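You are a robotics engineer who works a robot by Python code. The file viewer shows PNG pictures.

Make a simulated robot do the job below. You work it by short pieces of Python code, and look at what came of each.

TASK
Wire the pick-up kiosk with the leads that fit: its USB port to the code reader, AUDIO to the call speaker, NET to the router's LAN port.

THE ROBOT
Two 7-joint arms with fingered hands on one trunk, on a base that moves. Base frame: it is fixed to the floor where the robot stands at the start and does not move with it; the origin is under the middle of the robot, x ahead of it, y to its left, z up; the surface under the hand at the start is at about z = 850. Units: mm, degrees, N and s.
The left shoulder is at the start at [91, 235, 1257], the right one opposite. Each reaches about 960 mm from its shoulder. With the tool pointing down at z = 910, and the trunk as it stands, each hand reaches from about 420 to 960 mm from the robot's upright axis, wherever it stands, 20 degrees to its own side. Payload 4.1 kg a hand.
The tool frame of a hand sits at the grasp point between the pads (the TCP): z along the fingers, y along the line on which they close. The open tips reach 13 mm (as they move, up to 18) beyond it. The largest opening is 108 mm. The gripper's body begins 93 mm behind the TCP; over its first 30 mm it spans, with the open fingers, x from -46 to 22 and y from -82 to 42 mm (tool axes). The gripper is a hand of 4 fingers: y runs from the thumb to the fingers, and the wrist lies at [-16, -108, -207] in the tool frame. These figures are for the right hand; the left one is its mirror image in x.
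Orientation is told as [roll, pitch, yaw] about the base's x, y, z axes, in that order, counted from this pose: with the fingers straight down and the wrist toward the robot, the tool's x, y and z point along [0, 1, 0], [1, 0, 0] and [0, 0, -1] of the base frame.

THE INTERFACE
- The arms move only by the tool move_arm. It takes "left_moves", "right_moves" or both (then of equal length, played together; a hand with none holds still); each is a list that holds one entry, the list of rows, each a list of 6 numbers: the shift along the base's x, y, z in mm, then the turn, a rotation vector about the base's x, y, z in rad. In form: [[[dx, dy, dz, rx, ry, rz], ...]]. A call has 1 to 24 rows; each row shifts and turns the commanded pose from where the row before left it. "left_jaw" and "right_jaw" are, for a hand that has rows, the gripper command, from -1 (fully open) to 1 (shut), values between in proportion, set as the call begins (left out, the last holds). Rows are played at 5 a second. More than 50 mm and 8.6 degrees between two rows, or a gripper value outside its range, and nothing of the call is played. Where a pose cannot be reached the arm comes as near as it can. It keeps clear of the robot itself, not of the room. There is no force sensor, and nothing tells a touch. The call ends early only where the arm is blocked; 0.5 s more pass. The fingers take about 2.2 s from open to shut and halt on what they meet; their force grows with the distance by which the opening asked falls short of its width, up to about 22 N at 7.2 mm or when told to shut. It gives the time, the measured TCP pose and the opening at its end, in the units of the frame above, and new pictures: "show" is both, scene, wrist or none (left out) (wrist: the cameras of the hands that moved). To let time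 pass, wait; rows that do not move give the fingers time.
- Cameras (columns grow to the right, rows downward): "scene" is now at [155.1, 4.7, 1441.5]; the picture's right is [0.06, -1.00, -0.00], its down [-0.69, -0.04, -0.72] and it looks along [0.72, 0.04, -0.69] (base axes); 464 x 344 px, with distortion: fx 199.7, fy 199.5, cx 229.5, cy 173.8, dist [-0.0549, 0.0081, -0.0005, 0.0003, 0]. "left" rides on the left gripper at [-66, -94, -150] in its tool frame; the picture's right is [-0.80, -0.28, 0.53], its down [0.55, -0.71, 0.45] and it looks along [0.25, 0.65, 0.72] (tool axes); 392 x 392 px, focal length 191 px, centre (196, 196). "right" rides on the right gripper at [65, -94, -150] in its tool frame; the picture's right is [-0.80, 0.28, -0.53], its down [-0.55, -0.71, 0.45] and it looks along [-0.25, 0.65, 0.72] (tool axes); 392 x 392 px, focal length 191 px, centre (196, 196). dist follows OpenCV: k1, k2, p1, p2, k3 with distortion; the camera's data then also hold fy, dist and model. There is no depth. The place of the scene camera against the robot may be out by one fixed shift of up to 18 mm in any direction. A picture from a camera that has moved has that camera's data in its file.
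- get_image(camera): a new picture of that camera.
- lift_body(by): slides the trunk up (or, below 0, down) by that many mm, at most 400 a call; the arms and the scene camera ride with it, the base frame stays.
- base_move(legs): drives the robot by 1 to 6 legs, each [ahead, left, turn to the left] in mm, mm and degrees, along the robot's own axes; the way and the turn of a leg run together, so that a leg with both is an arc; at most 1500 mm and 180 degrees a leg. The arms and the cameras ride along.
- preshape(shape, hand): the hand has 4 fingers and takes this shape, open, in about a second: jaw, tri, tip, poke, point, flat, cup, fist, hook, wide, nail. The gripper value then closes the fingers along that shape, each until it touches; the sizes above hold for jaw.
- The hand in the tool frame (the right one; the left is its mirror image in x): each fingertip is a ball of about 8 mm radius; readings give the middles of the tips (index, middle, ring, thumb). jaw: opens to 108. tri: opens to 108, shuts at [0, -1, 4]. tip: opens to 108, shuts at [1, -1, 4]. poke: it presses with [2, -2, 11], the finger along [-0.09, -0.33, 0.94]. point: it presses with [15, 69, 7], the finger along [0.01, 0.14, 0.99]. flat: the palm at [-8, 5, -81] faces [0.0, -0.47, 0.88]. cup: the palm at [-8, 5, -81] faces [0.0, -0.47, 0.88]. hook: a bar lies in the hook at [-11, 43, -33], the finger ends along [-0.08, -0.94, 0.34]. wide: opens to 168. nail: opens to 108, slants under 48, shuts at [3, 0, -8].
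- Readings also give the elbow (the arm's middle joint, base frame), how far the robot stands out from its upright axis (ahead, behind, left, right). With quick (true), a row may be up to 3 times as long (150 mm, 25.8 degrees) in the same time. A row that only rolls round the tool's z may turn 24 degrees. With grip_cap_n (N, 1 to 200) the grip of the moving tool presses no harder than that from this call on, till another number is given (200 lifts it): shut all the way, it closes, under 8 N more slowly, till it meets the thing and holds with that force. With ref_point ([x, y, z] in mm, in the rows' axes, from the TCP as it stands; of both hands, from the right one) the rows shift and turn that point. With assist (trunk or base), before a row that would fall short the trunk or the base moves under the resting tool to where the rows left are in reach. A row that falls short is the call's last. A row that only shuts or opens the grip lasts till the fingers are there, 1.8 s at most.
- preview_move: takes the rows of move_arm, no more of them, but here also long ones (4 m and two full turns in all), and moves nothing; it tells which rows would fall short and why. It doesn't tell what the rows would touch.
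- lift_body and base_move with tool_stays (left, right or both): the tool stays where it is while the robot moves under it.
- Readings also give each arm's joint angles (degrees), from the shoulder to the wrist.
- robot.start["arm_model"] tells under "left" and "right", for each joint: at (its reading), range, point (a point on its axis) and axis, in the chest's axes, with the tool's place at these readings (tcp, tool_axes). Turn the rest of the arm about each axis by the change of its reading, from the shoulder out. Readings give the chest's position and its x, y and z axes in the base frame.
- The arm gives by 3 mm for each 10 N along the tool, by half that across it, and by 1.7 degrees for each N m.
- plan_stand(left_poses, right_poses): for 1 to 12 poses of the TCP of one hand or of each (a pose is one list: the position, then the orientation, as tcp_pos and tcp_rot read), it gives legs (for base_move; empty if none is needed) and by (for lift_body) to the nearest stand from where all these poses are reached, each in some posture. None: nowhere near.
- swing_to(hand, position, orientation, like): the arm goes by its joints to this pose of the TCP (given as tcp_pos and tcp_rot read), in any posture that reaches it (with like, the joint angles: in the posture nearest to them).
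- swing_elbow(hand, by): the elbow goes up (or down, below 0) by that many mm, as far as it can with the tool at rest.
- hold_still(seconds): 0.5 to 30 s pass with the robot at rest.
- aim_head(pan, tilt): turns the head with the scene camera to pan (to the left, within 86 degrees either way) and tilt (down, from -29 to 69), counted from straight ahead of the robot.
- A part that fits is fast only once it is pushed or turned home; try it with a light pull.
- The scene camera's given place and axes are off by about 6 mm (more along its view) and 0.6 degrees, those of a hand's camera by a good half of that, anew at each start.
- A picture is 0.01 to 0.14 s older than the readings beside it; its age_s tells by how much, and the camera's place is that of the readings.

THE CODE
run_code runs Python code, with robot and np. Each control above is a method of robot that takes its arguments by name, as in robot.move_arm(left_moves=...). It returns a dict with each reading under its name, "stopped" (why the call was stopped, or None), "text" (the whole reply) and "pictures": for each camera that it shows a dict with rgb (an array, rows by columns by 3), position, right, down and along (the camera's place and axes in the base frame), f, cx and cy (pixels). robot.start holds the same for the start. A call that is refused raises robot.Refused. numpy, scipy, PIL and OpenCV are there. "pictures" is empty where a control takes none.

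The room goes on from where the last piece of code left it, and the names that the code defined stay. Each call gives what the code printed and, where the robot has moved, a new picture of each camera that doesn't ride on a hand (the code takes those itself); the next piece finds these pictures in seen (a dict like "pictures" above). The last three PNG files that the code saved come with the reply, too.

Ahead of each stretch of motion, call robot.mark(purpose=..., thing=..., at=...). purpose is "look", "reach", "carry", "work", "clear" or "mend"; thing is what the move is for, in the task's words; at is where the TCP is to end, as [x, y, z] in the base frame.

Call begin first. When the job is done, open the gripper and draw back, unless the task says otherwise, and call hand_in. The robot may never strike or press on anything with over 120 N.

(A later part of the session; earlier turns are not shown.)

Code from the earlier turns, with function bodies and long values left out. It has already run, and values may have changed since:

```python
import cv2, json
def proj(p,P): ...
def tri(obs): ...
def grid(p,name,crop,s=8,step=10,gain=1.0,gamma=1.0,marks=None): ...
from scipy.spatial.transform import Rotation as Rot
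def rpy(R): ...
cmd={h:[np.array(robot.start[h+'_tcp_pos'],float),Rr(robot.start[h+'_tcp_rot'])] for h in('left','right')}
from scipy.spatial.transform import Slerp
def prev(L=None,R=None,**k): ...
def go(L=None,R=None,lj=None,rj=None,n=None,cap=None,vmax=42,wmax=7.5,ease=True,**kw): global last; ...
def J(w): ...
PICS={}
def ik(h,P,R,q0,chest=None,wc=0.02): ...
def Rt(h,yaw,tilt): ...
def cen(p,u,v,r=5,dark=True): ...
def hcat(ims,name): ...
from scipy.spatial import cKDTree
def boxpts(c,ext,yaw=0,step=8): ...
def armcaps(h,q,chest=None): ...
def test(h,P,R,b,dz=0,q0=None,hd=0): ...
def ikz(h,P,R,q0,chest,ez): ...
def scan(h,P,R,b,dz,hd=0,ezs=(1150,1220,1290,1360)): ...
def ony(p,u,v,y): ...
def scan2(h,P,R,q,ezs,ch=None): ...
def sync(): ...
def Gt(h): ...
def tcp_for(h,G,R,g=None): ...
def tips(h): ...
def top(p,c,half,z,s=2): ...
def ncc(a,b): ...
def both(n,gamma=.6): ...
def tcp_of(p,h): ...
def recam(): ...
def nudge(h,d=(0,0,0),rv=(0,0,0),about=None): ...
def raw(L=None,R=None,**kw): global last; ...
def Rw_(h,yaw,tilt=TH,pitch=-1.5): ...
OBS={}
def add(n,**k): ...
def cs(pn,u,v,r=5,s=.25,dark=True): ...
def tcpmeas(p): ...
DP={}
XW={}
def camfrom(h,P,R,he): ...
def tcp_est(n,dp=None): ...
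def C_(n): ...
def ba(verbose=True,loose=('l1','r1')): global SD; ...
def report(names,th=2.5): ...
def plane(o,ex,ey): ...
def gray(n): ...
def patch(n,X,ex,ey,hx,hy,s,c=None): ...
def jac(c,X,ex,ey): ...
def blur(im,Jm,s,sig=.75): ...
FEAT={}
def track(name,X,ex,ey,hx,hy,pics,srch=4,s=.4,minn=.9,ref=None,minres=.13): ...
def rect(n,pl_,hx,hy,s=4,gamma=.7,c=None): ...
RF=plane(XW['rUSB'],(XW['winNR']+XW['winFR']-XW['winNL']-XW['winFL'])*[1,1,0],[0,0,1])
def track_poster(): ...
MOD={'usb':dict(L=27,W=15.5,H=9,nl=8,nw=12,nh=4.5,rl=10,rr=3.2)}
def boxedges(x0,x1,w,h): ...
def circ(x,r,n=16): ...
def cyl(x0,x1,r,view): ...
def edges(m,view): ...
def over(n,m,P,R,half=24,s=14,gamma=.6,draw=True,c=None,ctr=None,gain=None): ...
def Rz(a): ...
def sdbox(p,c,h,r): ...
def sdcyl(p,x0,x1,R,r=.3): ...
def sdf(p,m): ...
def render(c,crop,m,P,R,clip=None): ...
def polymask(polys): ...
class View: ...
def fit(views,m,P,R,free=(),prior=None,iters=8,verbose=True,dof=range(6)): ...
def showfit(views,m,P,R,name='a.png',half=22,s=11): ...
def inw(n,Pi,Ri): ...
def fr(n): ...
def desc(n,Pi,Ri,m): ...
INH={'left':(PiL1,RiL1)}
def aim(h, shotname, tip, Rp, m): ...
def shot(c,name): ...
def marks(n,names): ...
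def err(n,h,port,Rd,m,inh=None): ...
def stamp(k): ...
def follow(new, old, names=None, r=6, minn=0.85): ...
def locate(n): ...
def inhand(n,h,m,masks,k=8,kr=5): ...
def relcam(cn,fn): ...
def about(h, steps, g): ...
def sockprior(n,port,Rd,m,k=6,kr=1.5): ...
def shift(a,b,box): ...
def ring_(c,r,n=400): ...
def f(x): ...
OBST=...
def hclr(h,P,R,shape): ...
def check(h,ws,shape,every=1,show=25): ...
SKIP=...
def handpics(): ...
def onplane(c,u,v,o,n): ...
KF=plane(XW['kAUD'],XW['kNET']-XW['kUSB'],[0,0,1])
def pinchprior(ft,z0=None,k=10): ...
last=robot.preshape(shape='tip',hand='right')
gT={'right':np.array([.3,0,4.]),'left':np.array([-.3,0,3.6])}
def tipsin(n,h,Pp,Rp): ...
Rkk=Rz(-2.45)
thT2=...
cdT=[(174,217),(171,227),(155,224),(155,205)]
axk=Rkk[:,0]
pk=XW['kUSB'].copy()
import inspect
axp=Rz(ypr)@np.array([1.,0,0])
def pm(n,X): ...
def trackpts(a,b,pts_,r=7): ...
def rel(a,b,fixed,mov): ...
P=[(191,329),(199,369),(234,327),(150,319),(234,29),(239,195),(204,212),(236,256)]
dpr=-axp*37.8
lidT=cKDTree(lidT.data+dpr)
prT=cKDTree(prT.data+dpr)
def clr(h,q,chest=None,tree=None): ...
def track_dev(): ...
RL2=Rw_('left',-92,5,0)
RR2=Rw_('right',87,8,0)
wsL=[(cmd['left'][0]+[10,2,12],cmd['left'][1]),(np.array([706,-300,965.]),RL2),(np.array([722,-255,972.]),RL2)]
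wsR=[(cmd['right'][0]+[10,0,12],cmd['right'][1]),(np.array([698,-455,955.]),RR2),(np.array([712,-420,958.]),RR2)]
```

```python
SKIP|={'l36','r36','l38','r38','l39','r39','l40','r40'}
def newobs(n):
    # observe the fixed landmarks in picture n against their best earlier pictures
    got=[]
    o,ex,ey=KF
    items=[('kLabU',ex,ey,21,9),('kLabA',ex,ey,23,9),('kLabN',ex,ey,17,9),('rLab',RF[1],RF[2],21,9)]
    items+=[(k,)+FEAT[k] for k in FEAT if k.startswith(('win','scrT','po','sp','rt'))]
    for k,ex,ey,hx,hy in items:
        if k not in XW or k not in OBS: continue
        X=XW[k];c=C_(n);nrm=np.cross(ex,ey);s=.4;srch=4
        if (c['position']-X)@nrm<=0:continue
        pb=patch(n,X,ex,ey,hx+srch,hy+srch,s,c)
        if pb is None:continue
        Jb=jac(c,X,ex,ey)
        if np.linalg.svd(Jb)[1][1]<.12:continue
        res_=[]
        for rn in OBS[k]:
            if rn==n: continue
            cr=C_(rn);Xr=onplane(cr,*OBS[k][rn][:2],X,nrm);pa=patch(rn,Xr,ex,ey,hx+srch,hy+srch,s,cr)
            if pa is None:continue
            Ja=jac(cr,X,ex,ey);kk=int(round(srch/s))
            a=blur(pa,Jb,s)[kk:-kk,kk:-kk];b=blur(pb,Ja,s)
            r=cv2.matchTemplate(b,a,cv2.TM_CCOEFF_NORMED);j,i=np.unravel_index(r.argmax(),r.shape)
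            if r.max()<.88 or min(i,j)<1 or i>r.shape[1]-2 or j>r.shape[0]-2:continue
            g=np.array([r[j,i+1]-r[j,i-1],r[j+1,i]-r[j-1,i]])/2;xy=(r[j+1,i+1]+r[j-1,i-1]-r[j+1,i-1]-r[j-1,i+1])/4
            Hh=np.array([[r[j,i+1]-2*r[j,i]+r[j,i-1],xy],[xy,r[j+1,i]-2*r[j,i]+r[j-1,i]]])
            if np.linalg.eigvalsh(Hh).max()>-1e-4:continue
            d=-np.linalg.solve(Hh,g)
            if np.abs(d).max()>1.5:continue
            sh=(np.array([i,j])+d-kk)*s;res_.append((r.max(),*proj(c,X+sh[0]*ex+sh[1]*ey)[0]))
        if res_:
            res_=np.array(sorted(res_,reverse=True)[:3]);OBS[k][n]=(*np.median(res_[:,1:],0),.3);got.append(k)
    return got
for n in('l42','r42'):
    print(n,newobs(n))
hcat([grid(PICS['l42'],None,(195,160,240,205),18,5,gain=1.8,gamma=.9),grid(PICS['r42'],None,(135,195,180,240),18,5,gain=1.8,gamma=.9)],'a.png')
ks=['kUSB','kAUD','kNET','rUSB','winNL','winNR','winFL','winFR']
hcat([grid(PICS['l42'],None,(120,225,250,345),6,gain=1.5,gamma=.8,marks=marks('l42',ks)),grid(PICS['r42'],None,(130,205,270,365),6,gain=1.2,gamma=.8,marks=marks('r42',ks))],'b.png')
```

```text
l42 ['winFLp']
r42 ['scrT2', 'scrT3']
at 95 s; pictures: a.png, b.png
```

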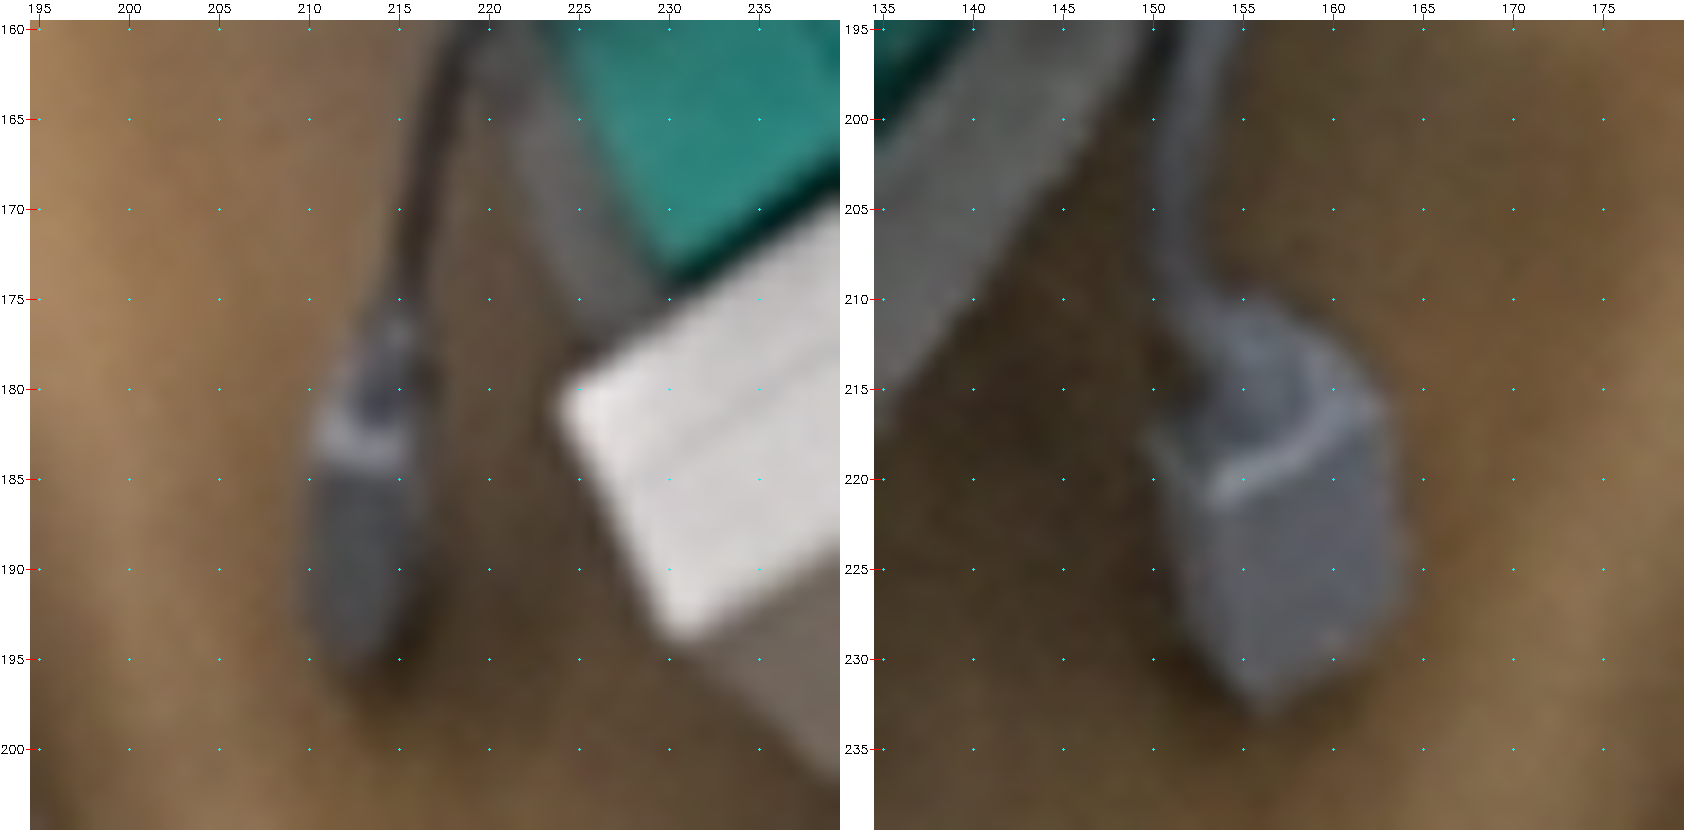

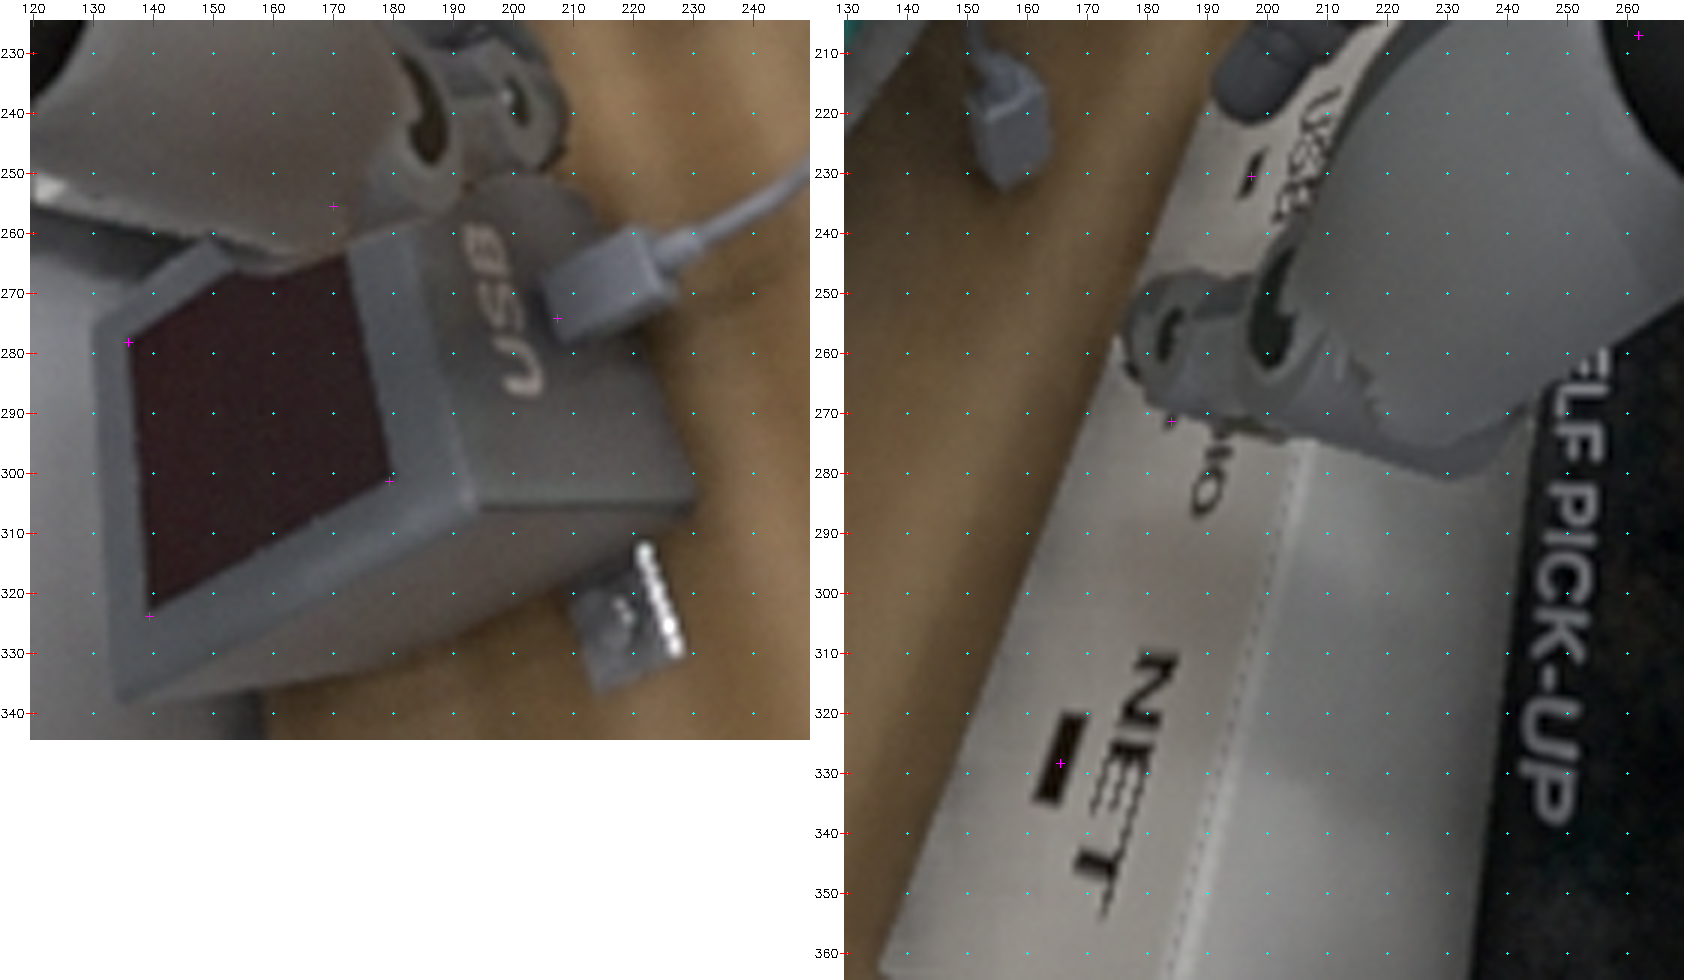

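```python
add('kUSB',r42=(*cen(PICS['r42'],197.5,230,5),.25));add('kNET',r42=(165.5,327.6,.25))
add('winNL',l42=(179.6,301.2,.5));add('winFL',l42=(139.3,324.0,.5));add('winFR',l42=(135.7,278.3,.5))
for n in('l42','r42'): locate(n)
rear=tri([(C_('l42'),213.5,180.5),(C_('r42'),156,215.3)]);front=tri([(C_('l42'),212.4,192),(C_('r42'),157.3,226)]);print(rear,front)
a=front[0]-rear[0];a/=np.linalg.norm(a);print(a)
m=MOD['usb'];best=[]
for ang in (30,60,90,120,150,180):
    y=Rz(ang)@np.array([1.,0,0]);y-=a*(y@a);y/=np.linalg.norm(y);R_=np.c_[a,y,np.cross(a,y)]
    vs=[View('l42'),View('r42')]
    mm,P_0,R_0=fit(vs,m,rear[0]+a*27,R_,iters=12)
    c=sum((np.linalg.norm(v.res(mm,P_0,R_0).reshape(-1,3)/v.rw[:,None],axis=1)**2).mean() for v in vs) if hasattr(vs[0],'rw') and vs[0].rw.ndim==1 else 0
    print(ang,c,R_0.round(2).tolist());best.append((c,P_0,R_0))
best.sort(key=lambda t:t[0]);_,Pu,Ru=best[0]
showfit([View('l42'),View('r42')],m,Pu,Ru)
```

```text
l42 4 dp [-0.   0.4  0.1] rms 0.75 tcp-cmd [-1.4 -0.7 -0.9]
r42 4 dp [ 0.1 -0.7  0.1] rms 0.66 tcp-cmd [1.7 0.6 1.5]
(array([ 699.1, -382. ,  883. ]), [0.6, 0.6]) (array([ 715.9, -382.5,  860.9]), [1.5, 1.5])
[ 0.6 -0.  -0.8]
it 11 P [716.27, -383.13, 859.35] rpy [35.6, 54.2, -1.7] {} sd [0.1, 0.1, 0.1, 0.21, 0.08, 0.09]
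30 3.4747043988003514 [[0.58, 0.5, 0.64], [-0.02, 0.8, -0.6], [-0.81, 0.34, 0.48]]
it 11 P [717.88, -385.03, 860.81] rpy [25.8, 48.9, -7.6] {} sd [0.1, 0.12, 0.08, 0.18, 0.08, 0.1]
60 2.435051988518807 [[0.65, 0.44, 0.61], [-0.09, 0.85, -0.52], [-0.75, 0.29, 0.59]]
it 11 P [717.8, -385.06, 860.82] rpy [26.1, 49.0, -7.5] {} sd [0.09, 0.12, 0.09, 0.18, 0.08, 0.1]
90 2.4689626348710556 [[0.65, 0.45, 0.62], [-0.09, 0.85, -0.52], [-0.76, 0.29, 0.59]]
it 11 P [718.17, -384.5, 860.84] rpy [15.6, 48.6, -5.9] {} sd [0.12, 0.1, 0.1, 0.25, 0.08, 0.09]
120 2.9546969061153625 [[0.66, 0.3, 0.69], [-0.07, 0.94, -0.34], [-0.75, 0.18, 0.64]]
it 11 P [718.07, -384.28, 857.03] rpy [-86.0, 57.1, -7.6] {} sd [0.15, 0.09, 0.1, 0.26, 0.09, 0.08]
150 4.773892278132518 [[0.54, -0.82, 0.19], [-0.07, 0.18, 0.98], [-0.84, -0.54, 0.04]]
it 11 P [717.1, -382.33, 858.61] rpy [-121.1, 54.5, -0.2] {} sd [0.17, 0.1, 0.1, 0.25, 0.08, 0.07]
180 5.0725910195346735 [[0.58, -0.7, -0.42], [-0.0, -0.51, 0.86], [-0.81, -0.5, -0.3]]
at 95 s; pictures: a.png
```

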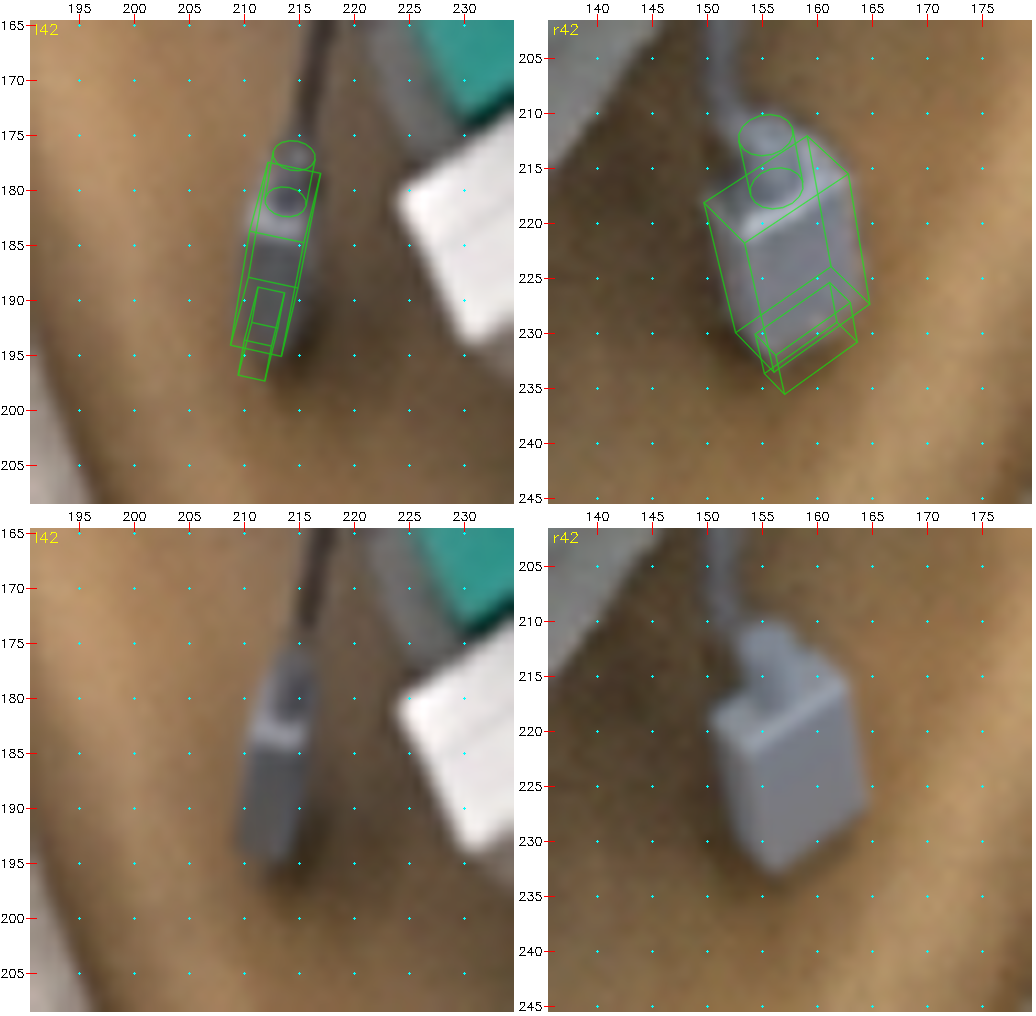

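```python
def grip_for(h,Pp,Rp,tau,back,droll=0,dz=0,g=None):
    Rq=Rp@Rot.from_euler('x',droll,degrees=True).as_matrix()
    R=Rq@Rt(h,90 if h=='right' else -90,tau)
    g=gT[h] if g is None else g
    return Pp+Rp@np.array([-back,0,dz])-R@g,R
for tau,dr in((35,0),(35,-7),(30,-7),(38,-7)):
    Pg,Rg=grip_for('right',Pu,Ru,tau,19,dr)
    q,e,mg=ik('right',Pg,Rg,np.array(last['right_joint angles']))
    allT=cKDTree(np.vstack([OBST[k].data for k in('kiosk','speaker','router','printer')]))
    print(tau,dr,Pg.round(1),rpy(Rg).round(1),'e',round(e),'m',round(mg),q.round(),hclr('right',Pg,Rg,'tip'),clr('right',q),clr('right',q,tree=allT))
    Pi,Ri=grip_for('right',pk,Rkk,tau,19)
    q,e,mg=ik('right',Pi,Ri,q)
    print('   ins',Pi.round(1),rpy(Ri).round(1),'e',round(e),'m',round(mg),q.round(),hclr('right',Pi,Ri,'tip'),clr('right',q),clr('right',q,tree=allT))
print(pk,Rkk)
```

```text
35 0 [ 706.3 -385.   878.7] [ 16.8 -16.6  62.4] e 0 m 45 [ 44.  47. -51.  99.  97. -44. -22.] {'kiosk': (6, 6), 'speaker': (111, 13), 'reader': (85, 2), 'router': (222, 15), 'roller': (166, 15), 'printer': (12, 5), 'lid': (140, 15)} [184, 133, 137, 191, 204, 130] [268, 74, 18, 13, 10, 37]
   ins [ 742.4 -368.8  893.6] [-35.    0.   87.6] e 0 m 32 [ 42.  42. -57. 112.  40. -48. -25.] {'kiosk': (11, 0), 'speaker': (146, 5), 'reader': (55, 1), 'router': (265, 5), 'roller': (188, 15), 'printer': (23, 12), 'lid': (99, 15)} [172, 38, 41, 112, 158, 92] [240, 46, 41, 24, 22, 34]
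35 -7 [ 706.4 -384.6  878.8] [ 15.4 -12.2  68. ] e 0 m 48 [ 48.  46. -52.  96.  98. -50. -25.] {'kiosk': (5, 6), 'speaker': (113, 13), 'reader': (81, 2), 'router': (223, 15), 'roller': (175, 15), 'printer': (17, 5), 'lid': (151, 15)} [175, 139, 149, 201, 213, 141] [262, 74, 15, 12, 10, 36]
   ins [ 742.4 -368.8  893.6] [-35.    0.   87.6] e 0 m 32 [ 42.  42. -56. 112.  40. -48. -26.] {'kiosk': (11, 0), 'speaker': (146, 5), 'reader': (55, 1), 'router': (265, 5), 'roller': (188, 15), 'printer': (23, 12), 'lid': (99, 15)} [171, 38, 41, 112, 158, 92] [238, 46, 42, 24, 22, 34]
30 -7 [ 706.7 -384.7  878.7] [ 20.4 -12.2  68. ] e 0 m 53 [ 47.  43. -48.  91. 102. -56. -27.] {'kiosk': (2, 6), 'speaker': (109, 13), 'reader': (80, 2), 'router': (211, 15), 'roller': (170, 15), 'printer': (19, 4), 'lid': (167, 15)} [167, 151, 172, 213, 225, 156] [247, 58, -1, -4, 3, 23]
   ins [ 742.7 -368.9  893.8] [-30.    0.   87.5] e 0 m 34 [ 44.  42. -55. 110.  48. -51. -27.] {'kiosk': (9, 6), 'speaker': (145, 5), 'reader': (55, 1), 'router': (263, 15), 'roller': (192, 15), 'printer': (30, 12), 'lid': (109, 15)} [168, 51, 56, 128, 169, 101] [238, 65, 62, 33, 31, 47]
38 -7 [ 706.2 -384.6  878.9] [ 12.4 -12.2  68. ] e 0 m 45 [ 47.  47. -53.  99.  93. -48. -22.] {'kiosk': (7, 6), 'speaker': (116, 13), 'reader': (81, 2), 'router': (230, 15), 'roller': (178, 15), 'printer': (14, 5), 'lid': (142, 15)} [178, 129, 135, 194, 206, 132] [266, 84, 25, 21, 14, 45]
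   ins [ 742.2 -368.8  893.5] [-38.    0.   87.6] e 0 m 32 [ 41.  43. -58. 112.  35. -46. -24.] {'kiosk': (11, 0), 'speaker': (147, 5), 'reader': (56, 1), 'router': (266, 5), 'roller': (186, 15), 'printer': (19, 12), 'lid': (94, 15)} [174, 31, 33, 103, 151, 87] [241, 34, 29, 18, 16, 26]
[ 763.4 -369.7  890.2] [[ 1.  0.  0.]
 [-0.  1. -0.]
 [-0.  0.  1.]]
at 95 s; pictures: none, as the robot has not moved
```

```python
Pg,Rg=grip_for('right',Pu,Ru,37,19,-5)
ws=[(Pg-Rg[:,2]*52+[-2,-4,0],Slerp([0,1],Rot.from_matrix([cmd['right'][1],Rg]))(.7).as_matrix()),(Pg-Rg[:,2]*28,Rg)]
check('right',ws+[(Pg,Rg)],'tip',show=30)
r=prev(R=ws+[(Pg,Rg)])
robot.mark(purpose='reach',thing='USB lead plug',at=Pg.round().tolist())
go(R=ws,vmax=25,wmax=6)
print(last['right_elbow'],clr('right',np.array(last['right_joint angles']),tree=allT))
stamp('43')
print(newobs('r43'),follow('l43','l42'))
hcat([cv2.resize(PICS['l43']['rgb'],None,fx=2.2,fy=2.2,interpolation=cv2.INTER_CUBIC),cv2.resize(PICS['r43']['rgb'],None,fx=2.2,fy=2.2,interpolation=cv2.INTER_CUBIC)],'b.png')
hcat([over(n,m,Pu,Ru,26,14) for n in('l43','r43')],'a.png')
```

```text
0 [ 712. -418.  955.] e 0 m 36 lid 128 ez [ 460. -782. 1166.] {}
1 [ 712. -414.  946.] e 0 m 38 lid 132 ez [ 453. -779. 1138.] {}
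2 [ 711. -408.  934.] e 0 m 40 lid 134 ez [ 445. -773. 1110.] {}
3 [ 711. -400.  920.] e 0 m 42 lid 134 ez [ 436. -765. 1082.] {'kiosk': (18, 6), 'printer': (24, 4)}
4 [ 709. -390.  898.] e 0 m 45 lid 131 ez [ 427. -753. 1054.] {'kiosk': (4, 6), 'printer': (19, 4)}
5 [ 706. -385.  879.] e 0 m 46 lid 125 ez [ 423. -746. 1042.] {'kiosk': (6, 6), 'printer': (14, 5)}
6 every row is in reach
right fingertips at the last pose, as now bent (base frame): [[716.0, -364.0, 880.0], [721.0, -408.0, 924.0], [736.0, -420.0, 928.0], [699.0, -407.0, 870.0]]
right n 7 pos [ 711.6 -393.3  906.7] rot [13.8, -13.5, 66.4] err [ 1.8 -0.1  1.4] [ 0.  0. -0.] w 29.2
[447.3, -781.4, 1135.2] [298, 97, 42, 28, 40, 53]
['winNLp'] 3
at 97 s; pictures: scene, b.png, a.png
```

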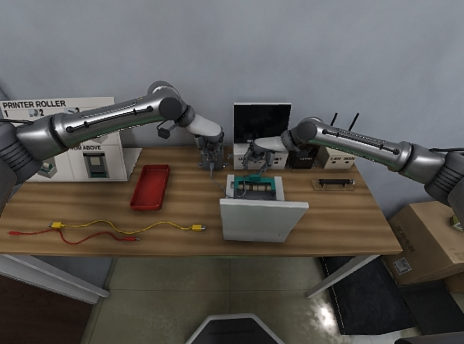

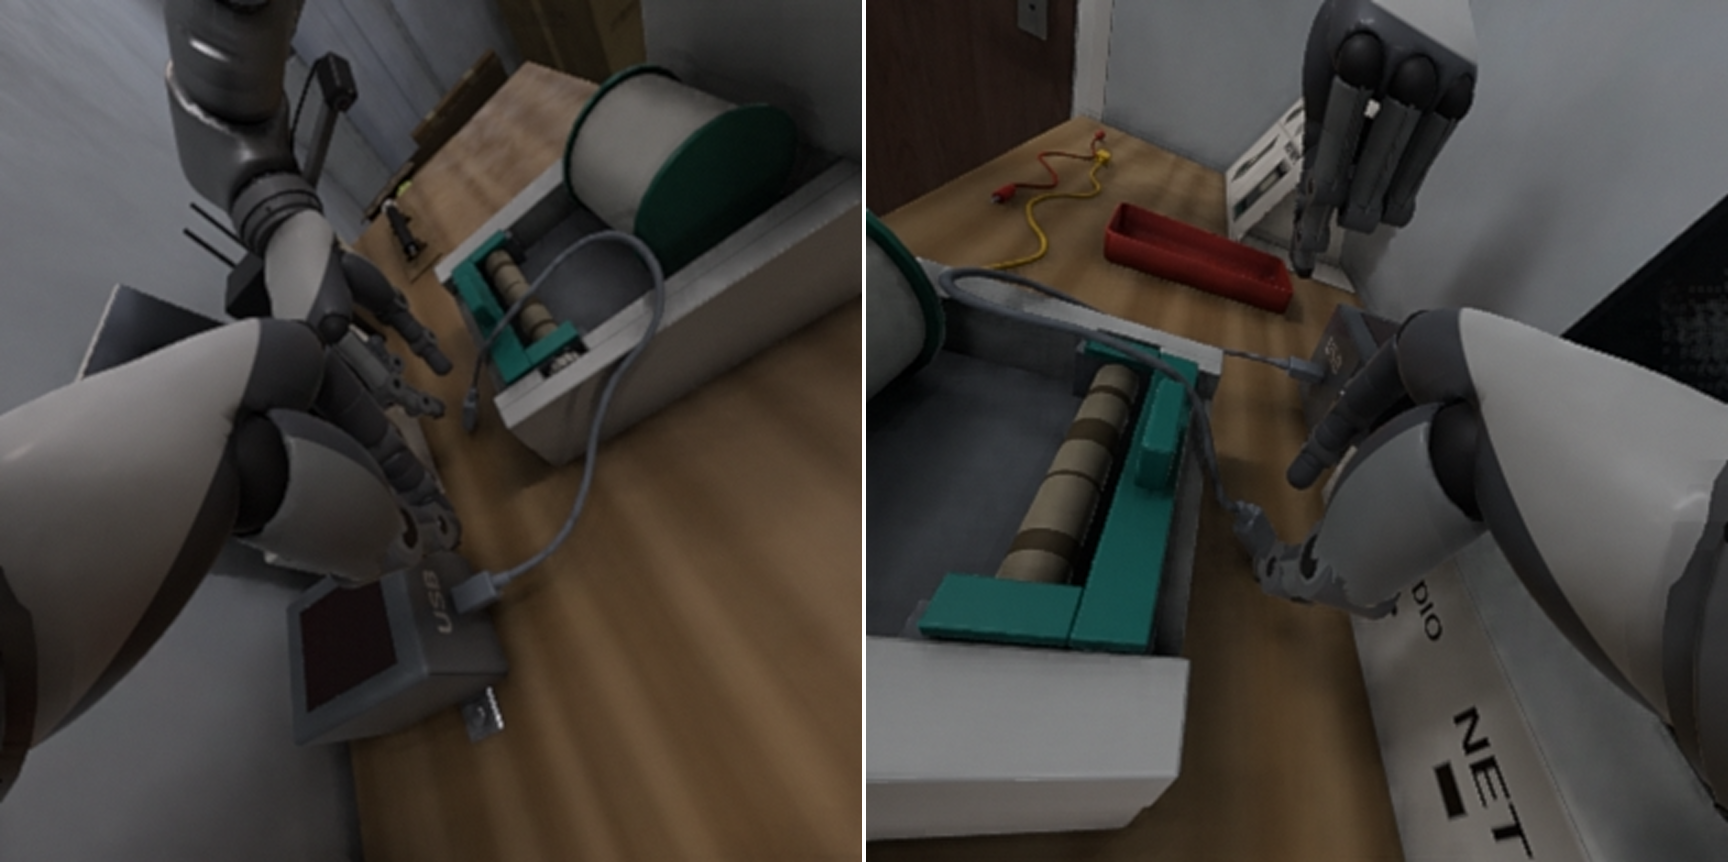

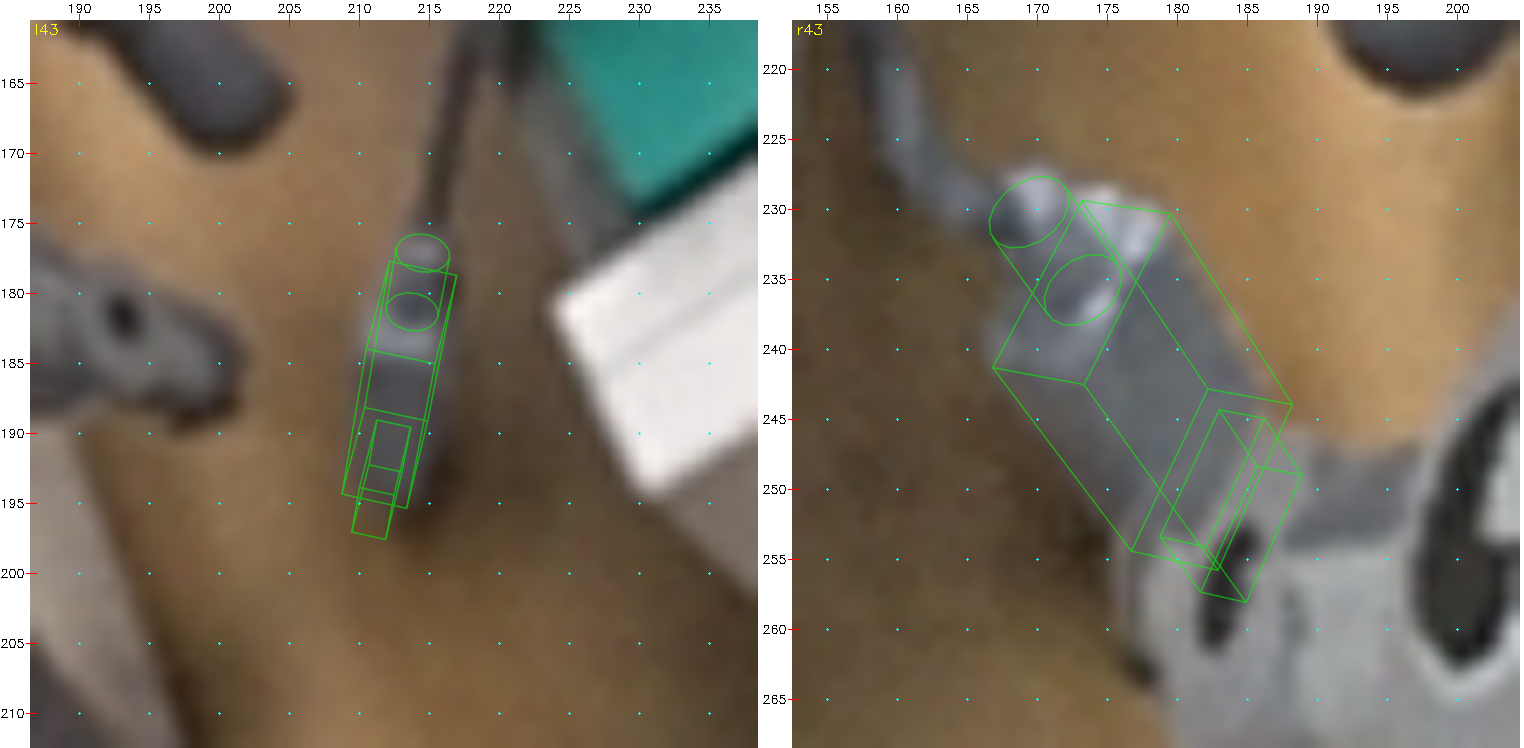

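```python
add('kNET',r43=(*cen(PICS['r43'],265,359.5,16),.4));print(OBS['kNET']['r43'],marks('r43',['kNET']))
locate('r43');DP['l43']=DP['l42']
th43=[[(176,252),(180,249),(185,245),(200,240),(210,240),(210,280),(174,280)]]
vs=[View('l42'),View('r42'),View('r43',[[(175,254),(179,250),(185,245),(200,240),(210,240),(210,280),(174,280)]])]
for dro,dpi in((0,0),(-12,0),(10,8)):
    mm,P_1,R_1=fit(vs,m,Pu,Ru@Rot.from_euler('xy',[dro,dpi],degrees=True).as_matrix(),iters=12)
    tipc=np.array([P_1+R_1@np.array([9,a_*6,b_*2.25]) for a_ in(-1,1) for b_ in(-1,1)]);print(tipc[:,2].min().round(1),(P_1-19*R_1[:,0]).round(1))
Pu,Ru=P_1,R_1
showfit(vs,m,Pu,Ru,half=20,s=13)
```

```text
(264.85, 359.06, 0.4) [[265.5 359.6]]
r43 2 dp [ 0.4 -0.4  0.3] rms 0.36 tcp-cmd [ 1.7 -1.2  1.4]
it 11 P [717.18, -385.72, 860.97] rpy [24.4, 50.2, -10.1] {} sd [0.09, 0.09, 0.08, 0.15, 0.07, 0.08]
851.2 [ 705.2 -383.6  875.6]
it 11 P [717.37, -385.62, 860.96] rpy [24.8, 49.8, -10.0] {} sd [0.08, 0.09, 0.08, 0.15, 0.07, 0.08]
851.1 [ 705.3 -383.5  875.5]
it 11 P [717.29, -385.17, 860.82] rpy [26.5, 50.6, -8.6] {} sd [0.09, 0.09, 0.08, 0.17, 0.07, 0.08]
850.9 [ 705.4 -383.4  875.5]
at 97 s; pictures: a.png
```

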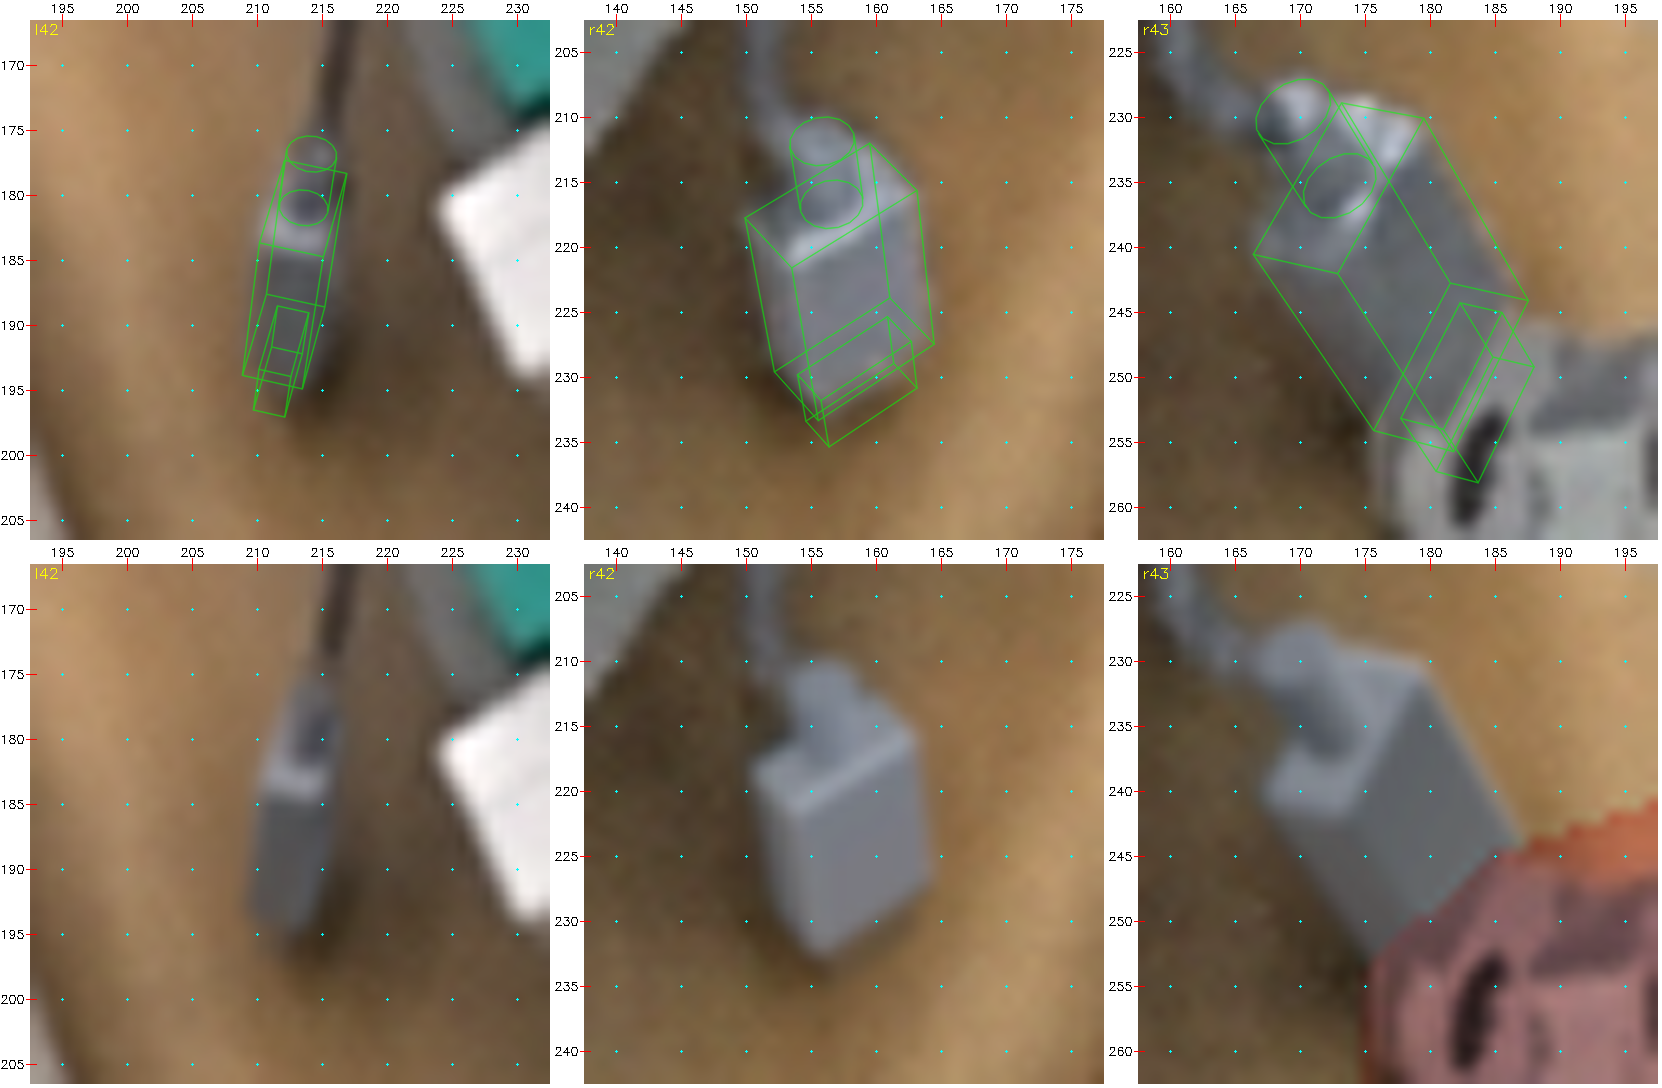

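```python
def cmd_for(h,n,P,R):
    Pt,Rt_=tcp_est(n);Pc,Rc=PICS[n]['cmd'];return (Pc+(P-Pt),(R@Rt_.T)@Rc)
Pg,Rg=grip_for('right',Pu,Ru,37,19,-3)
go(R=[cmd_for('right','r43',Pg,Rg)],n=4)
stamp('44');DP['l44']=DP['l42']
print(marks('r44',['kNET','kAUD']))
tipsin('r44','right',Pu,Ru)
tp=tips('right')
hcat([over('l44',m,Pu,Ru,26,14),over('r44',m,Pu,Ru,26,14)],'a.png')
hcat([grid(PICS['l44'],None,(175,150,235,210),12,5,gain=1.6,marks=proj(C_('l44'),tp)),grid(PICS['r44'],None,(150,190,300,392),4,gain=1.3,marks=np.vstack([proj(C_('r44'),tp),marks('r44',['kNET','kAUD'])]))],'b.png')
```

```text
right n 4 pos [ 705.6 -385.1  877.4] rot [15.6, -14.7, 62.8] err [ 1.1 -1.4 -0.4] [-0.2 -0.4 -0.2] w 29.6
[[314.6 357. ]
 [268.3 266.7]]
ft [[-0.1, 23.0, 4.9], [-2.5, -23.9, 3.1]] in plug frame [[-17.5, 22.1, -3.2], [-16.7, -24.6, 2.0]]
at 99 s; pictures: scene, a.png, b.png
```

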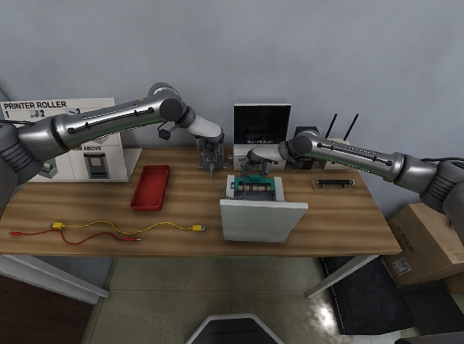

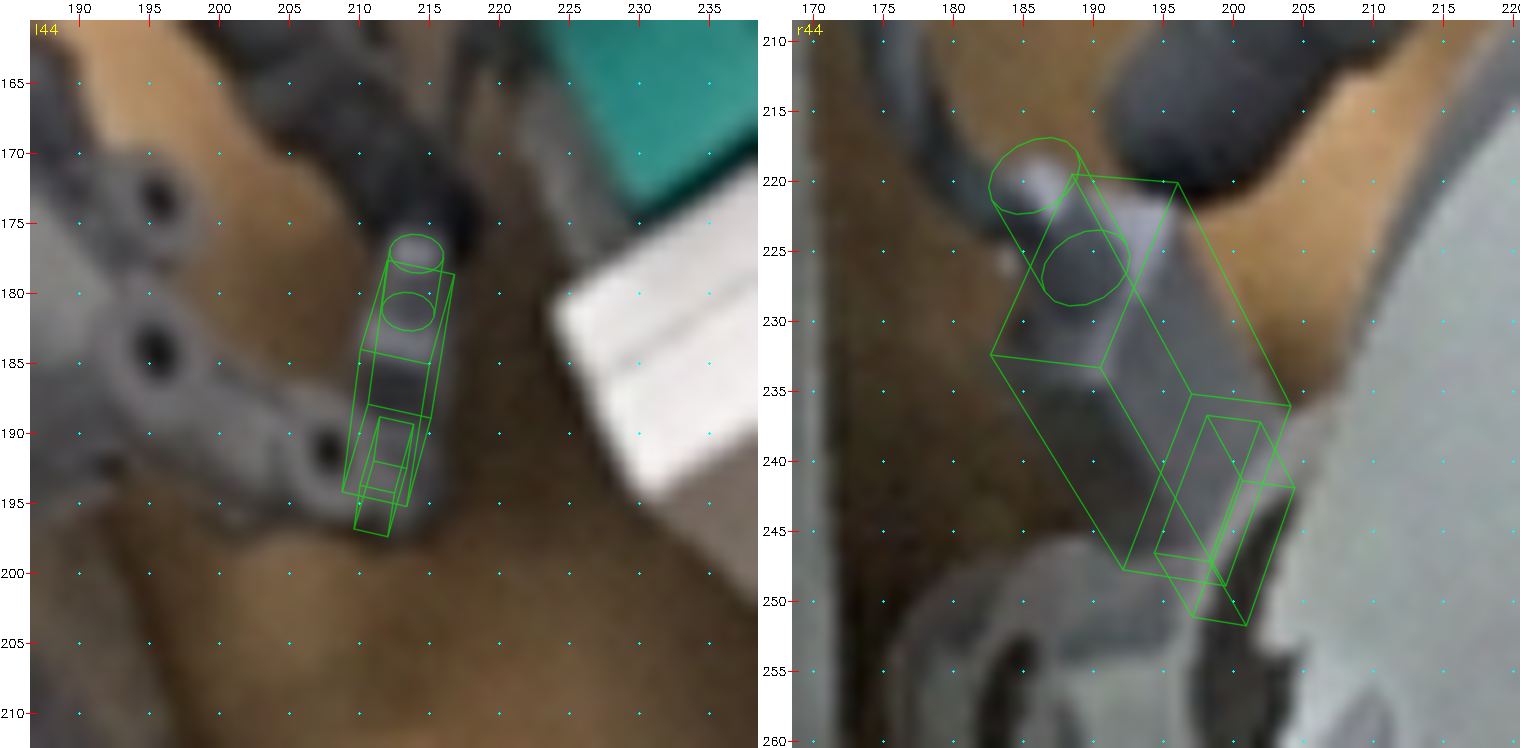

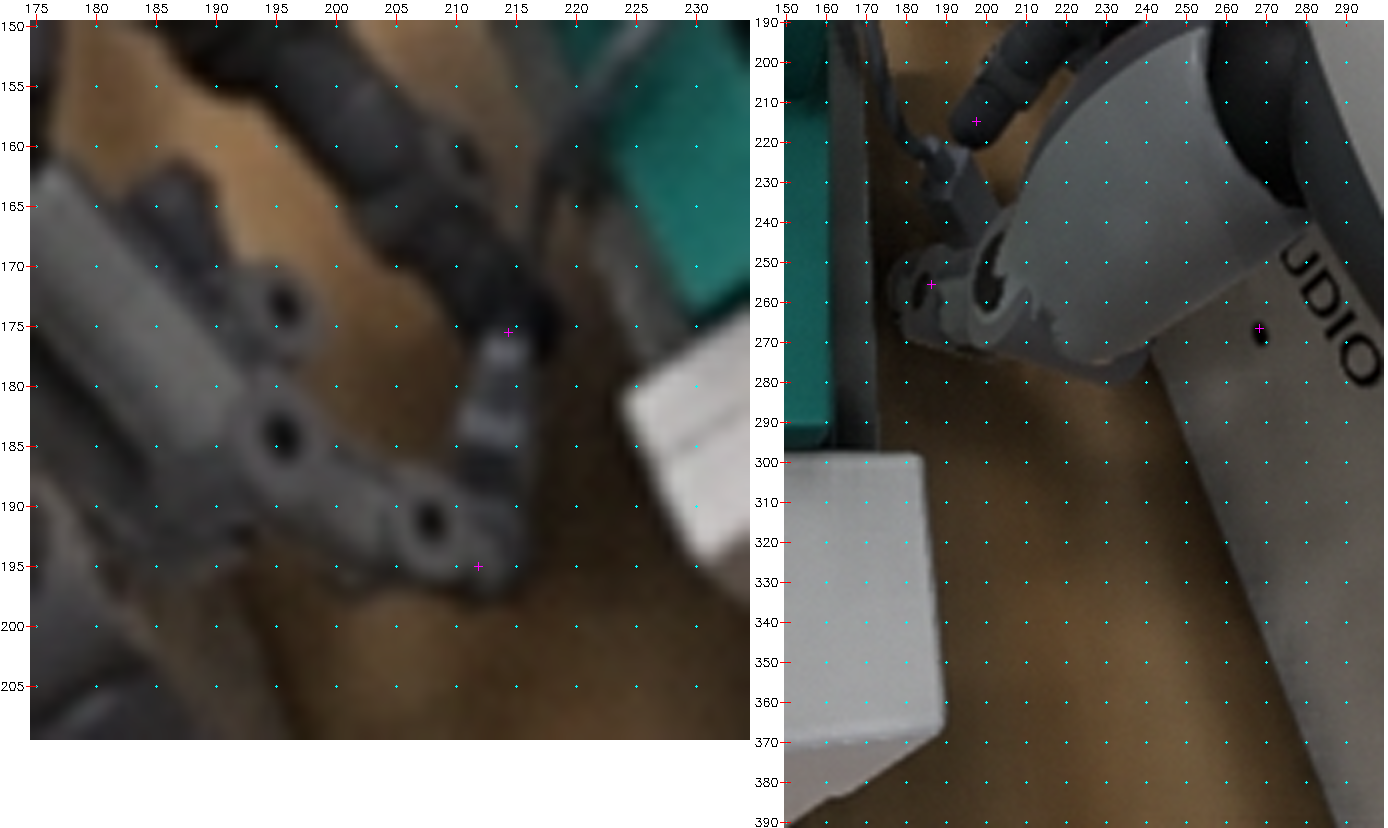

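```python
raw(R=[[0,0,0]],right_jaw=1,grip_cap_n=7)
stamp('45');DP['l45']=DP['l42']
hcat([over('l45',m,Pu,Ru,26,14),over('r45',m,Pu,Ru,26,14)],'a.png')
tipsin('r45','right',Pu,Ru)
```

```text
right pos [ 705.3 -385.5  878.9] rot [15.8, -14.6, 62.7] err [ 0.8 -1.8  1.1] [-0.2 -0.2 -0.2] w 9.3 [[1.8, 12.9, 5.1], [-0.2, -13.8, 3.1]]
ft [[1.8, 12.9, 5.1], [-0.2, -13.8, 3.1]] in plug frame [[-19.7, 12.1, -3.7], [-19.4, -14.4, 0.5]]
at 100 s; pictures: scene, a.png
```

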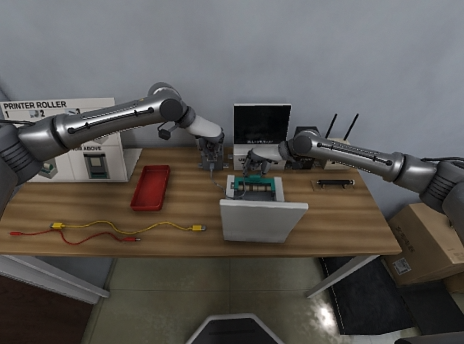

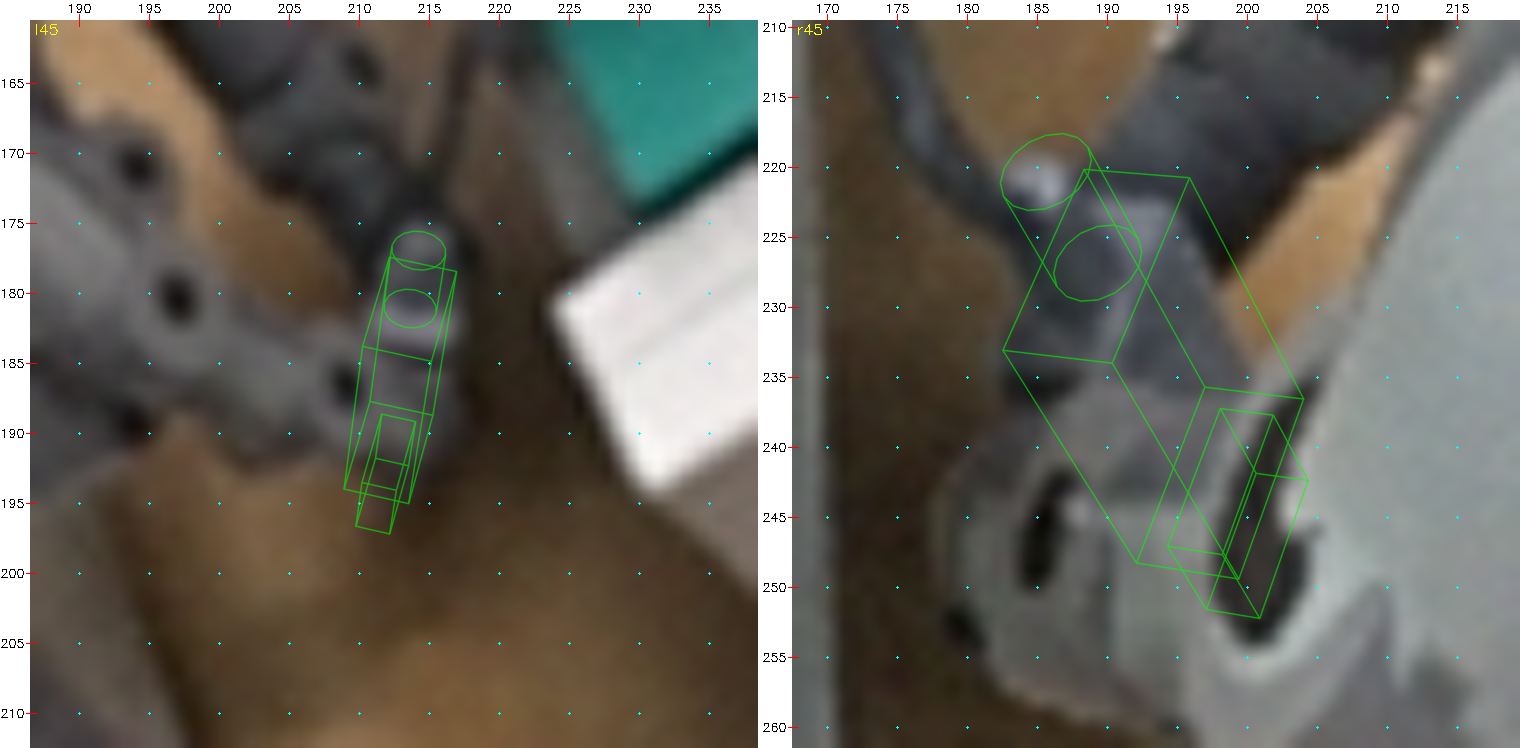

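```python
print(thT2,cdT)
P,R=tcp_est('r45');Pi,Ri=R.T@(Pu-P),R.T@Ru
th45=[[(176,246),(183,237),(189,235),(197,236),(203,232),(208,224),(230,224),(230,270),(176,270)]]
cd45=[[(170,210),(178,210),(184,219),(183,225),(170,225)]]
v=[View('r45',th45+cd45,fr('r45'))]
_,Pi2,Ri2=fit(v,m,Pi,Ri,prior=lambda mm,P_,R_:np.r_[(P_-Pi)*3,Rot.from_matrix(R_@Ri.T).as_rotvec()*57*1.5])
print(Pi,Pi2,np.degrees(Rot.from_matrix(Ri.T@Ri2).as_rotvec()))
INH['right']=(Pi2,Ri2)
print('tips in plug',((np.array(last['right_fingertips'])[[0,3]]-Pi2)@Ri2).round(1))
showfit(v,m,Pi2,Ri2,half=24,s=14)
Pe,Re=aim('right','r45',pk-axk*10+[0,0,0.5],Rkk,m)
P0,R0c=cmd['right'];sl=Slerp([0,1],Rot.from_matrix([R0c,Re]))
g=gT['right'];G0=P0+R0c@g;G1=Pe+Re@g
ws=[]
for t,f_,dz in((.15,.05,6),(.55,.45,6),(1,1,0)):
    R_=sl(t).as_matrix();ws.append((G0+(G1-G0)*f_+[0,0,dz]-R_@g,R_))
check('right',ws,'tip',show=30);r=prev(R=ws)
for P_w,R_w in ws: print((P_w+R_w@(Pi2+Ri2[:,0]*9)).round(1))
```

```text
[(230, 215), (211, 225), (205, 232), (201.5, 238), (196, 238), (190, 235.5), (184, 236.5), (181, 240), (177, 247), (175, 275), (230, 275)] [(174, 217), (171, 227), (155, 224), (155, 205)]
it 7 P [-15.56, -0.38, 15.36] rpy [-177.0, -36.0, 179.2] {} sd [0.25, 0.17, 0.17, 0.15, 0.12, 0.11]
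[-15.7   0.7  14.6] [-15.6  -0.4  15.4] [-0.4 -1.2  0.6]
tips in plug [[-19.9  13.4  -2.5]
 [-19.8 -13.1   1.4]]
0 [ 705. -383.  881.] e 0 m 43 lid 120 ez [ 430. -766. 1081.] {'kiosk': (9, 6), 'printer': (10, 5)}
1 [ 706. -382.  886.] e 0 m 40 lid 104 ez [ 425. -764. 1070.] {'kiosk': (12, 6), 'printer': (8, 5)}
2 [ 707. -380.  888.] e 0 m 37 lid 88 ez [ 426. -763. 1071.] {'kiosk': (15, 6), 'printer': (8, 5)}
3 [ 710. -378.  890.] e 0 m 35 lid 73 ez [ 428. -762. 1072.] {'kiosk': (17, 6), 'printer': (8, 5)}
4 [ 713. -375.  891.] e 0 m 33 lid 59 ez [ 428. -760. 1071.] {'kiosk': (21, 6), 'printer': (9, 5)}
5 [ 715. -373.  892.] e 0 m 31 lid 46 ez [ 429. -758. 1068.] {'kiosk': (24, 6), 'printer': (9, 5)}
6 [ 718. -370.  893.] e 0 m 30 lid 34 ez [ 429. -754. 1064.] {'kiosk': (27, 6), 'printer': (9, 5)}
7 [ 721. -367.  893.] e 0 m 30 lid 23 ez [ 429. -751. 1061.] {'printer': (6, 13)}
8 [ 722. -366.  893.] e 0 m 29 lid 19 ez [ 429. -750. 1060.] {'printer': (5, 13)}
9 every row is in reach
right fingertips at the last pose, as now bent (base frame): [[726.0, -355.0, 888.0], [698.0, -368.0, 944.0], [707.0, -370.0, 962.0], [724.0, -382.0, 892.0]]
[ 725.5 -385.4  861.8]
[ 739.2 -379.3  876.5]
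[ 753.  -368.2  889.9]
at 100 s; pictures: scene, a.png
```

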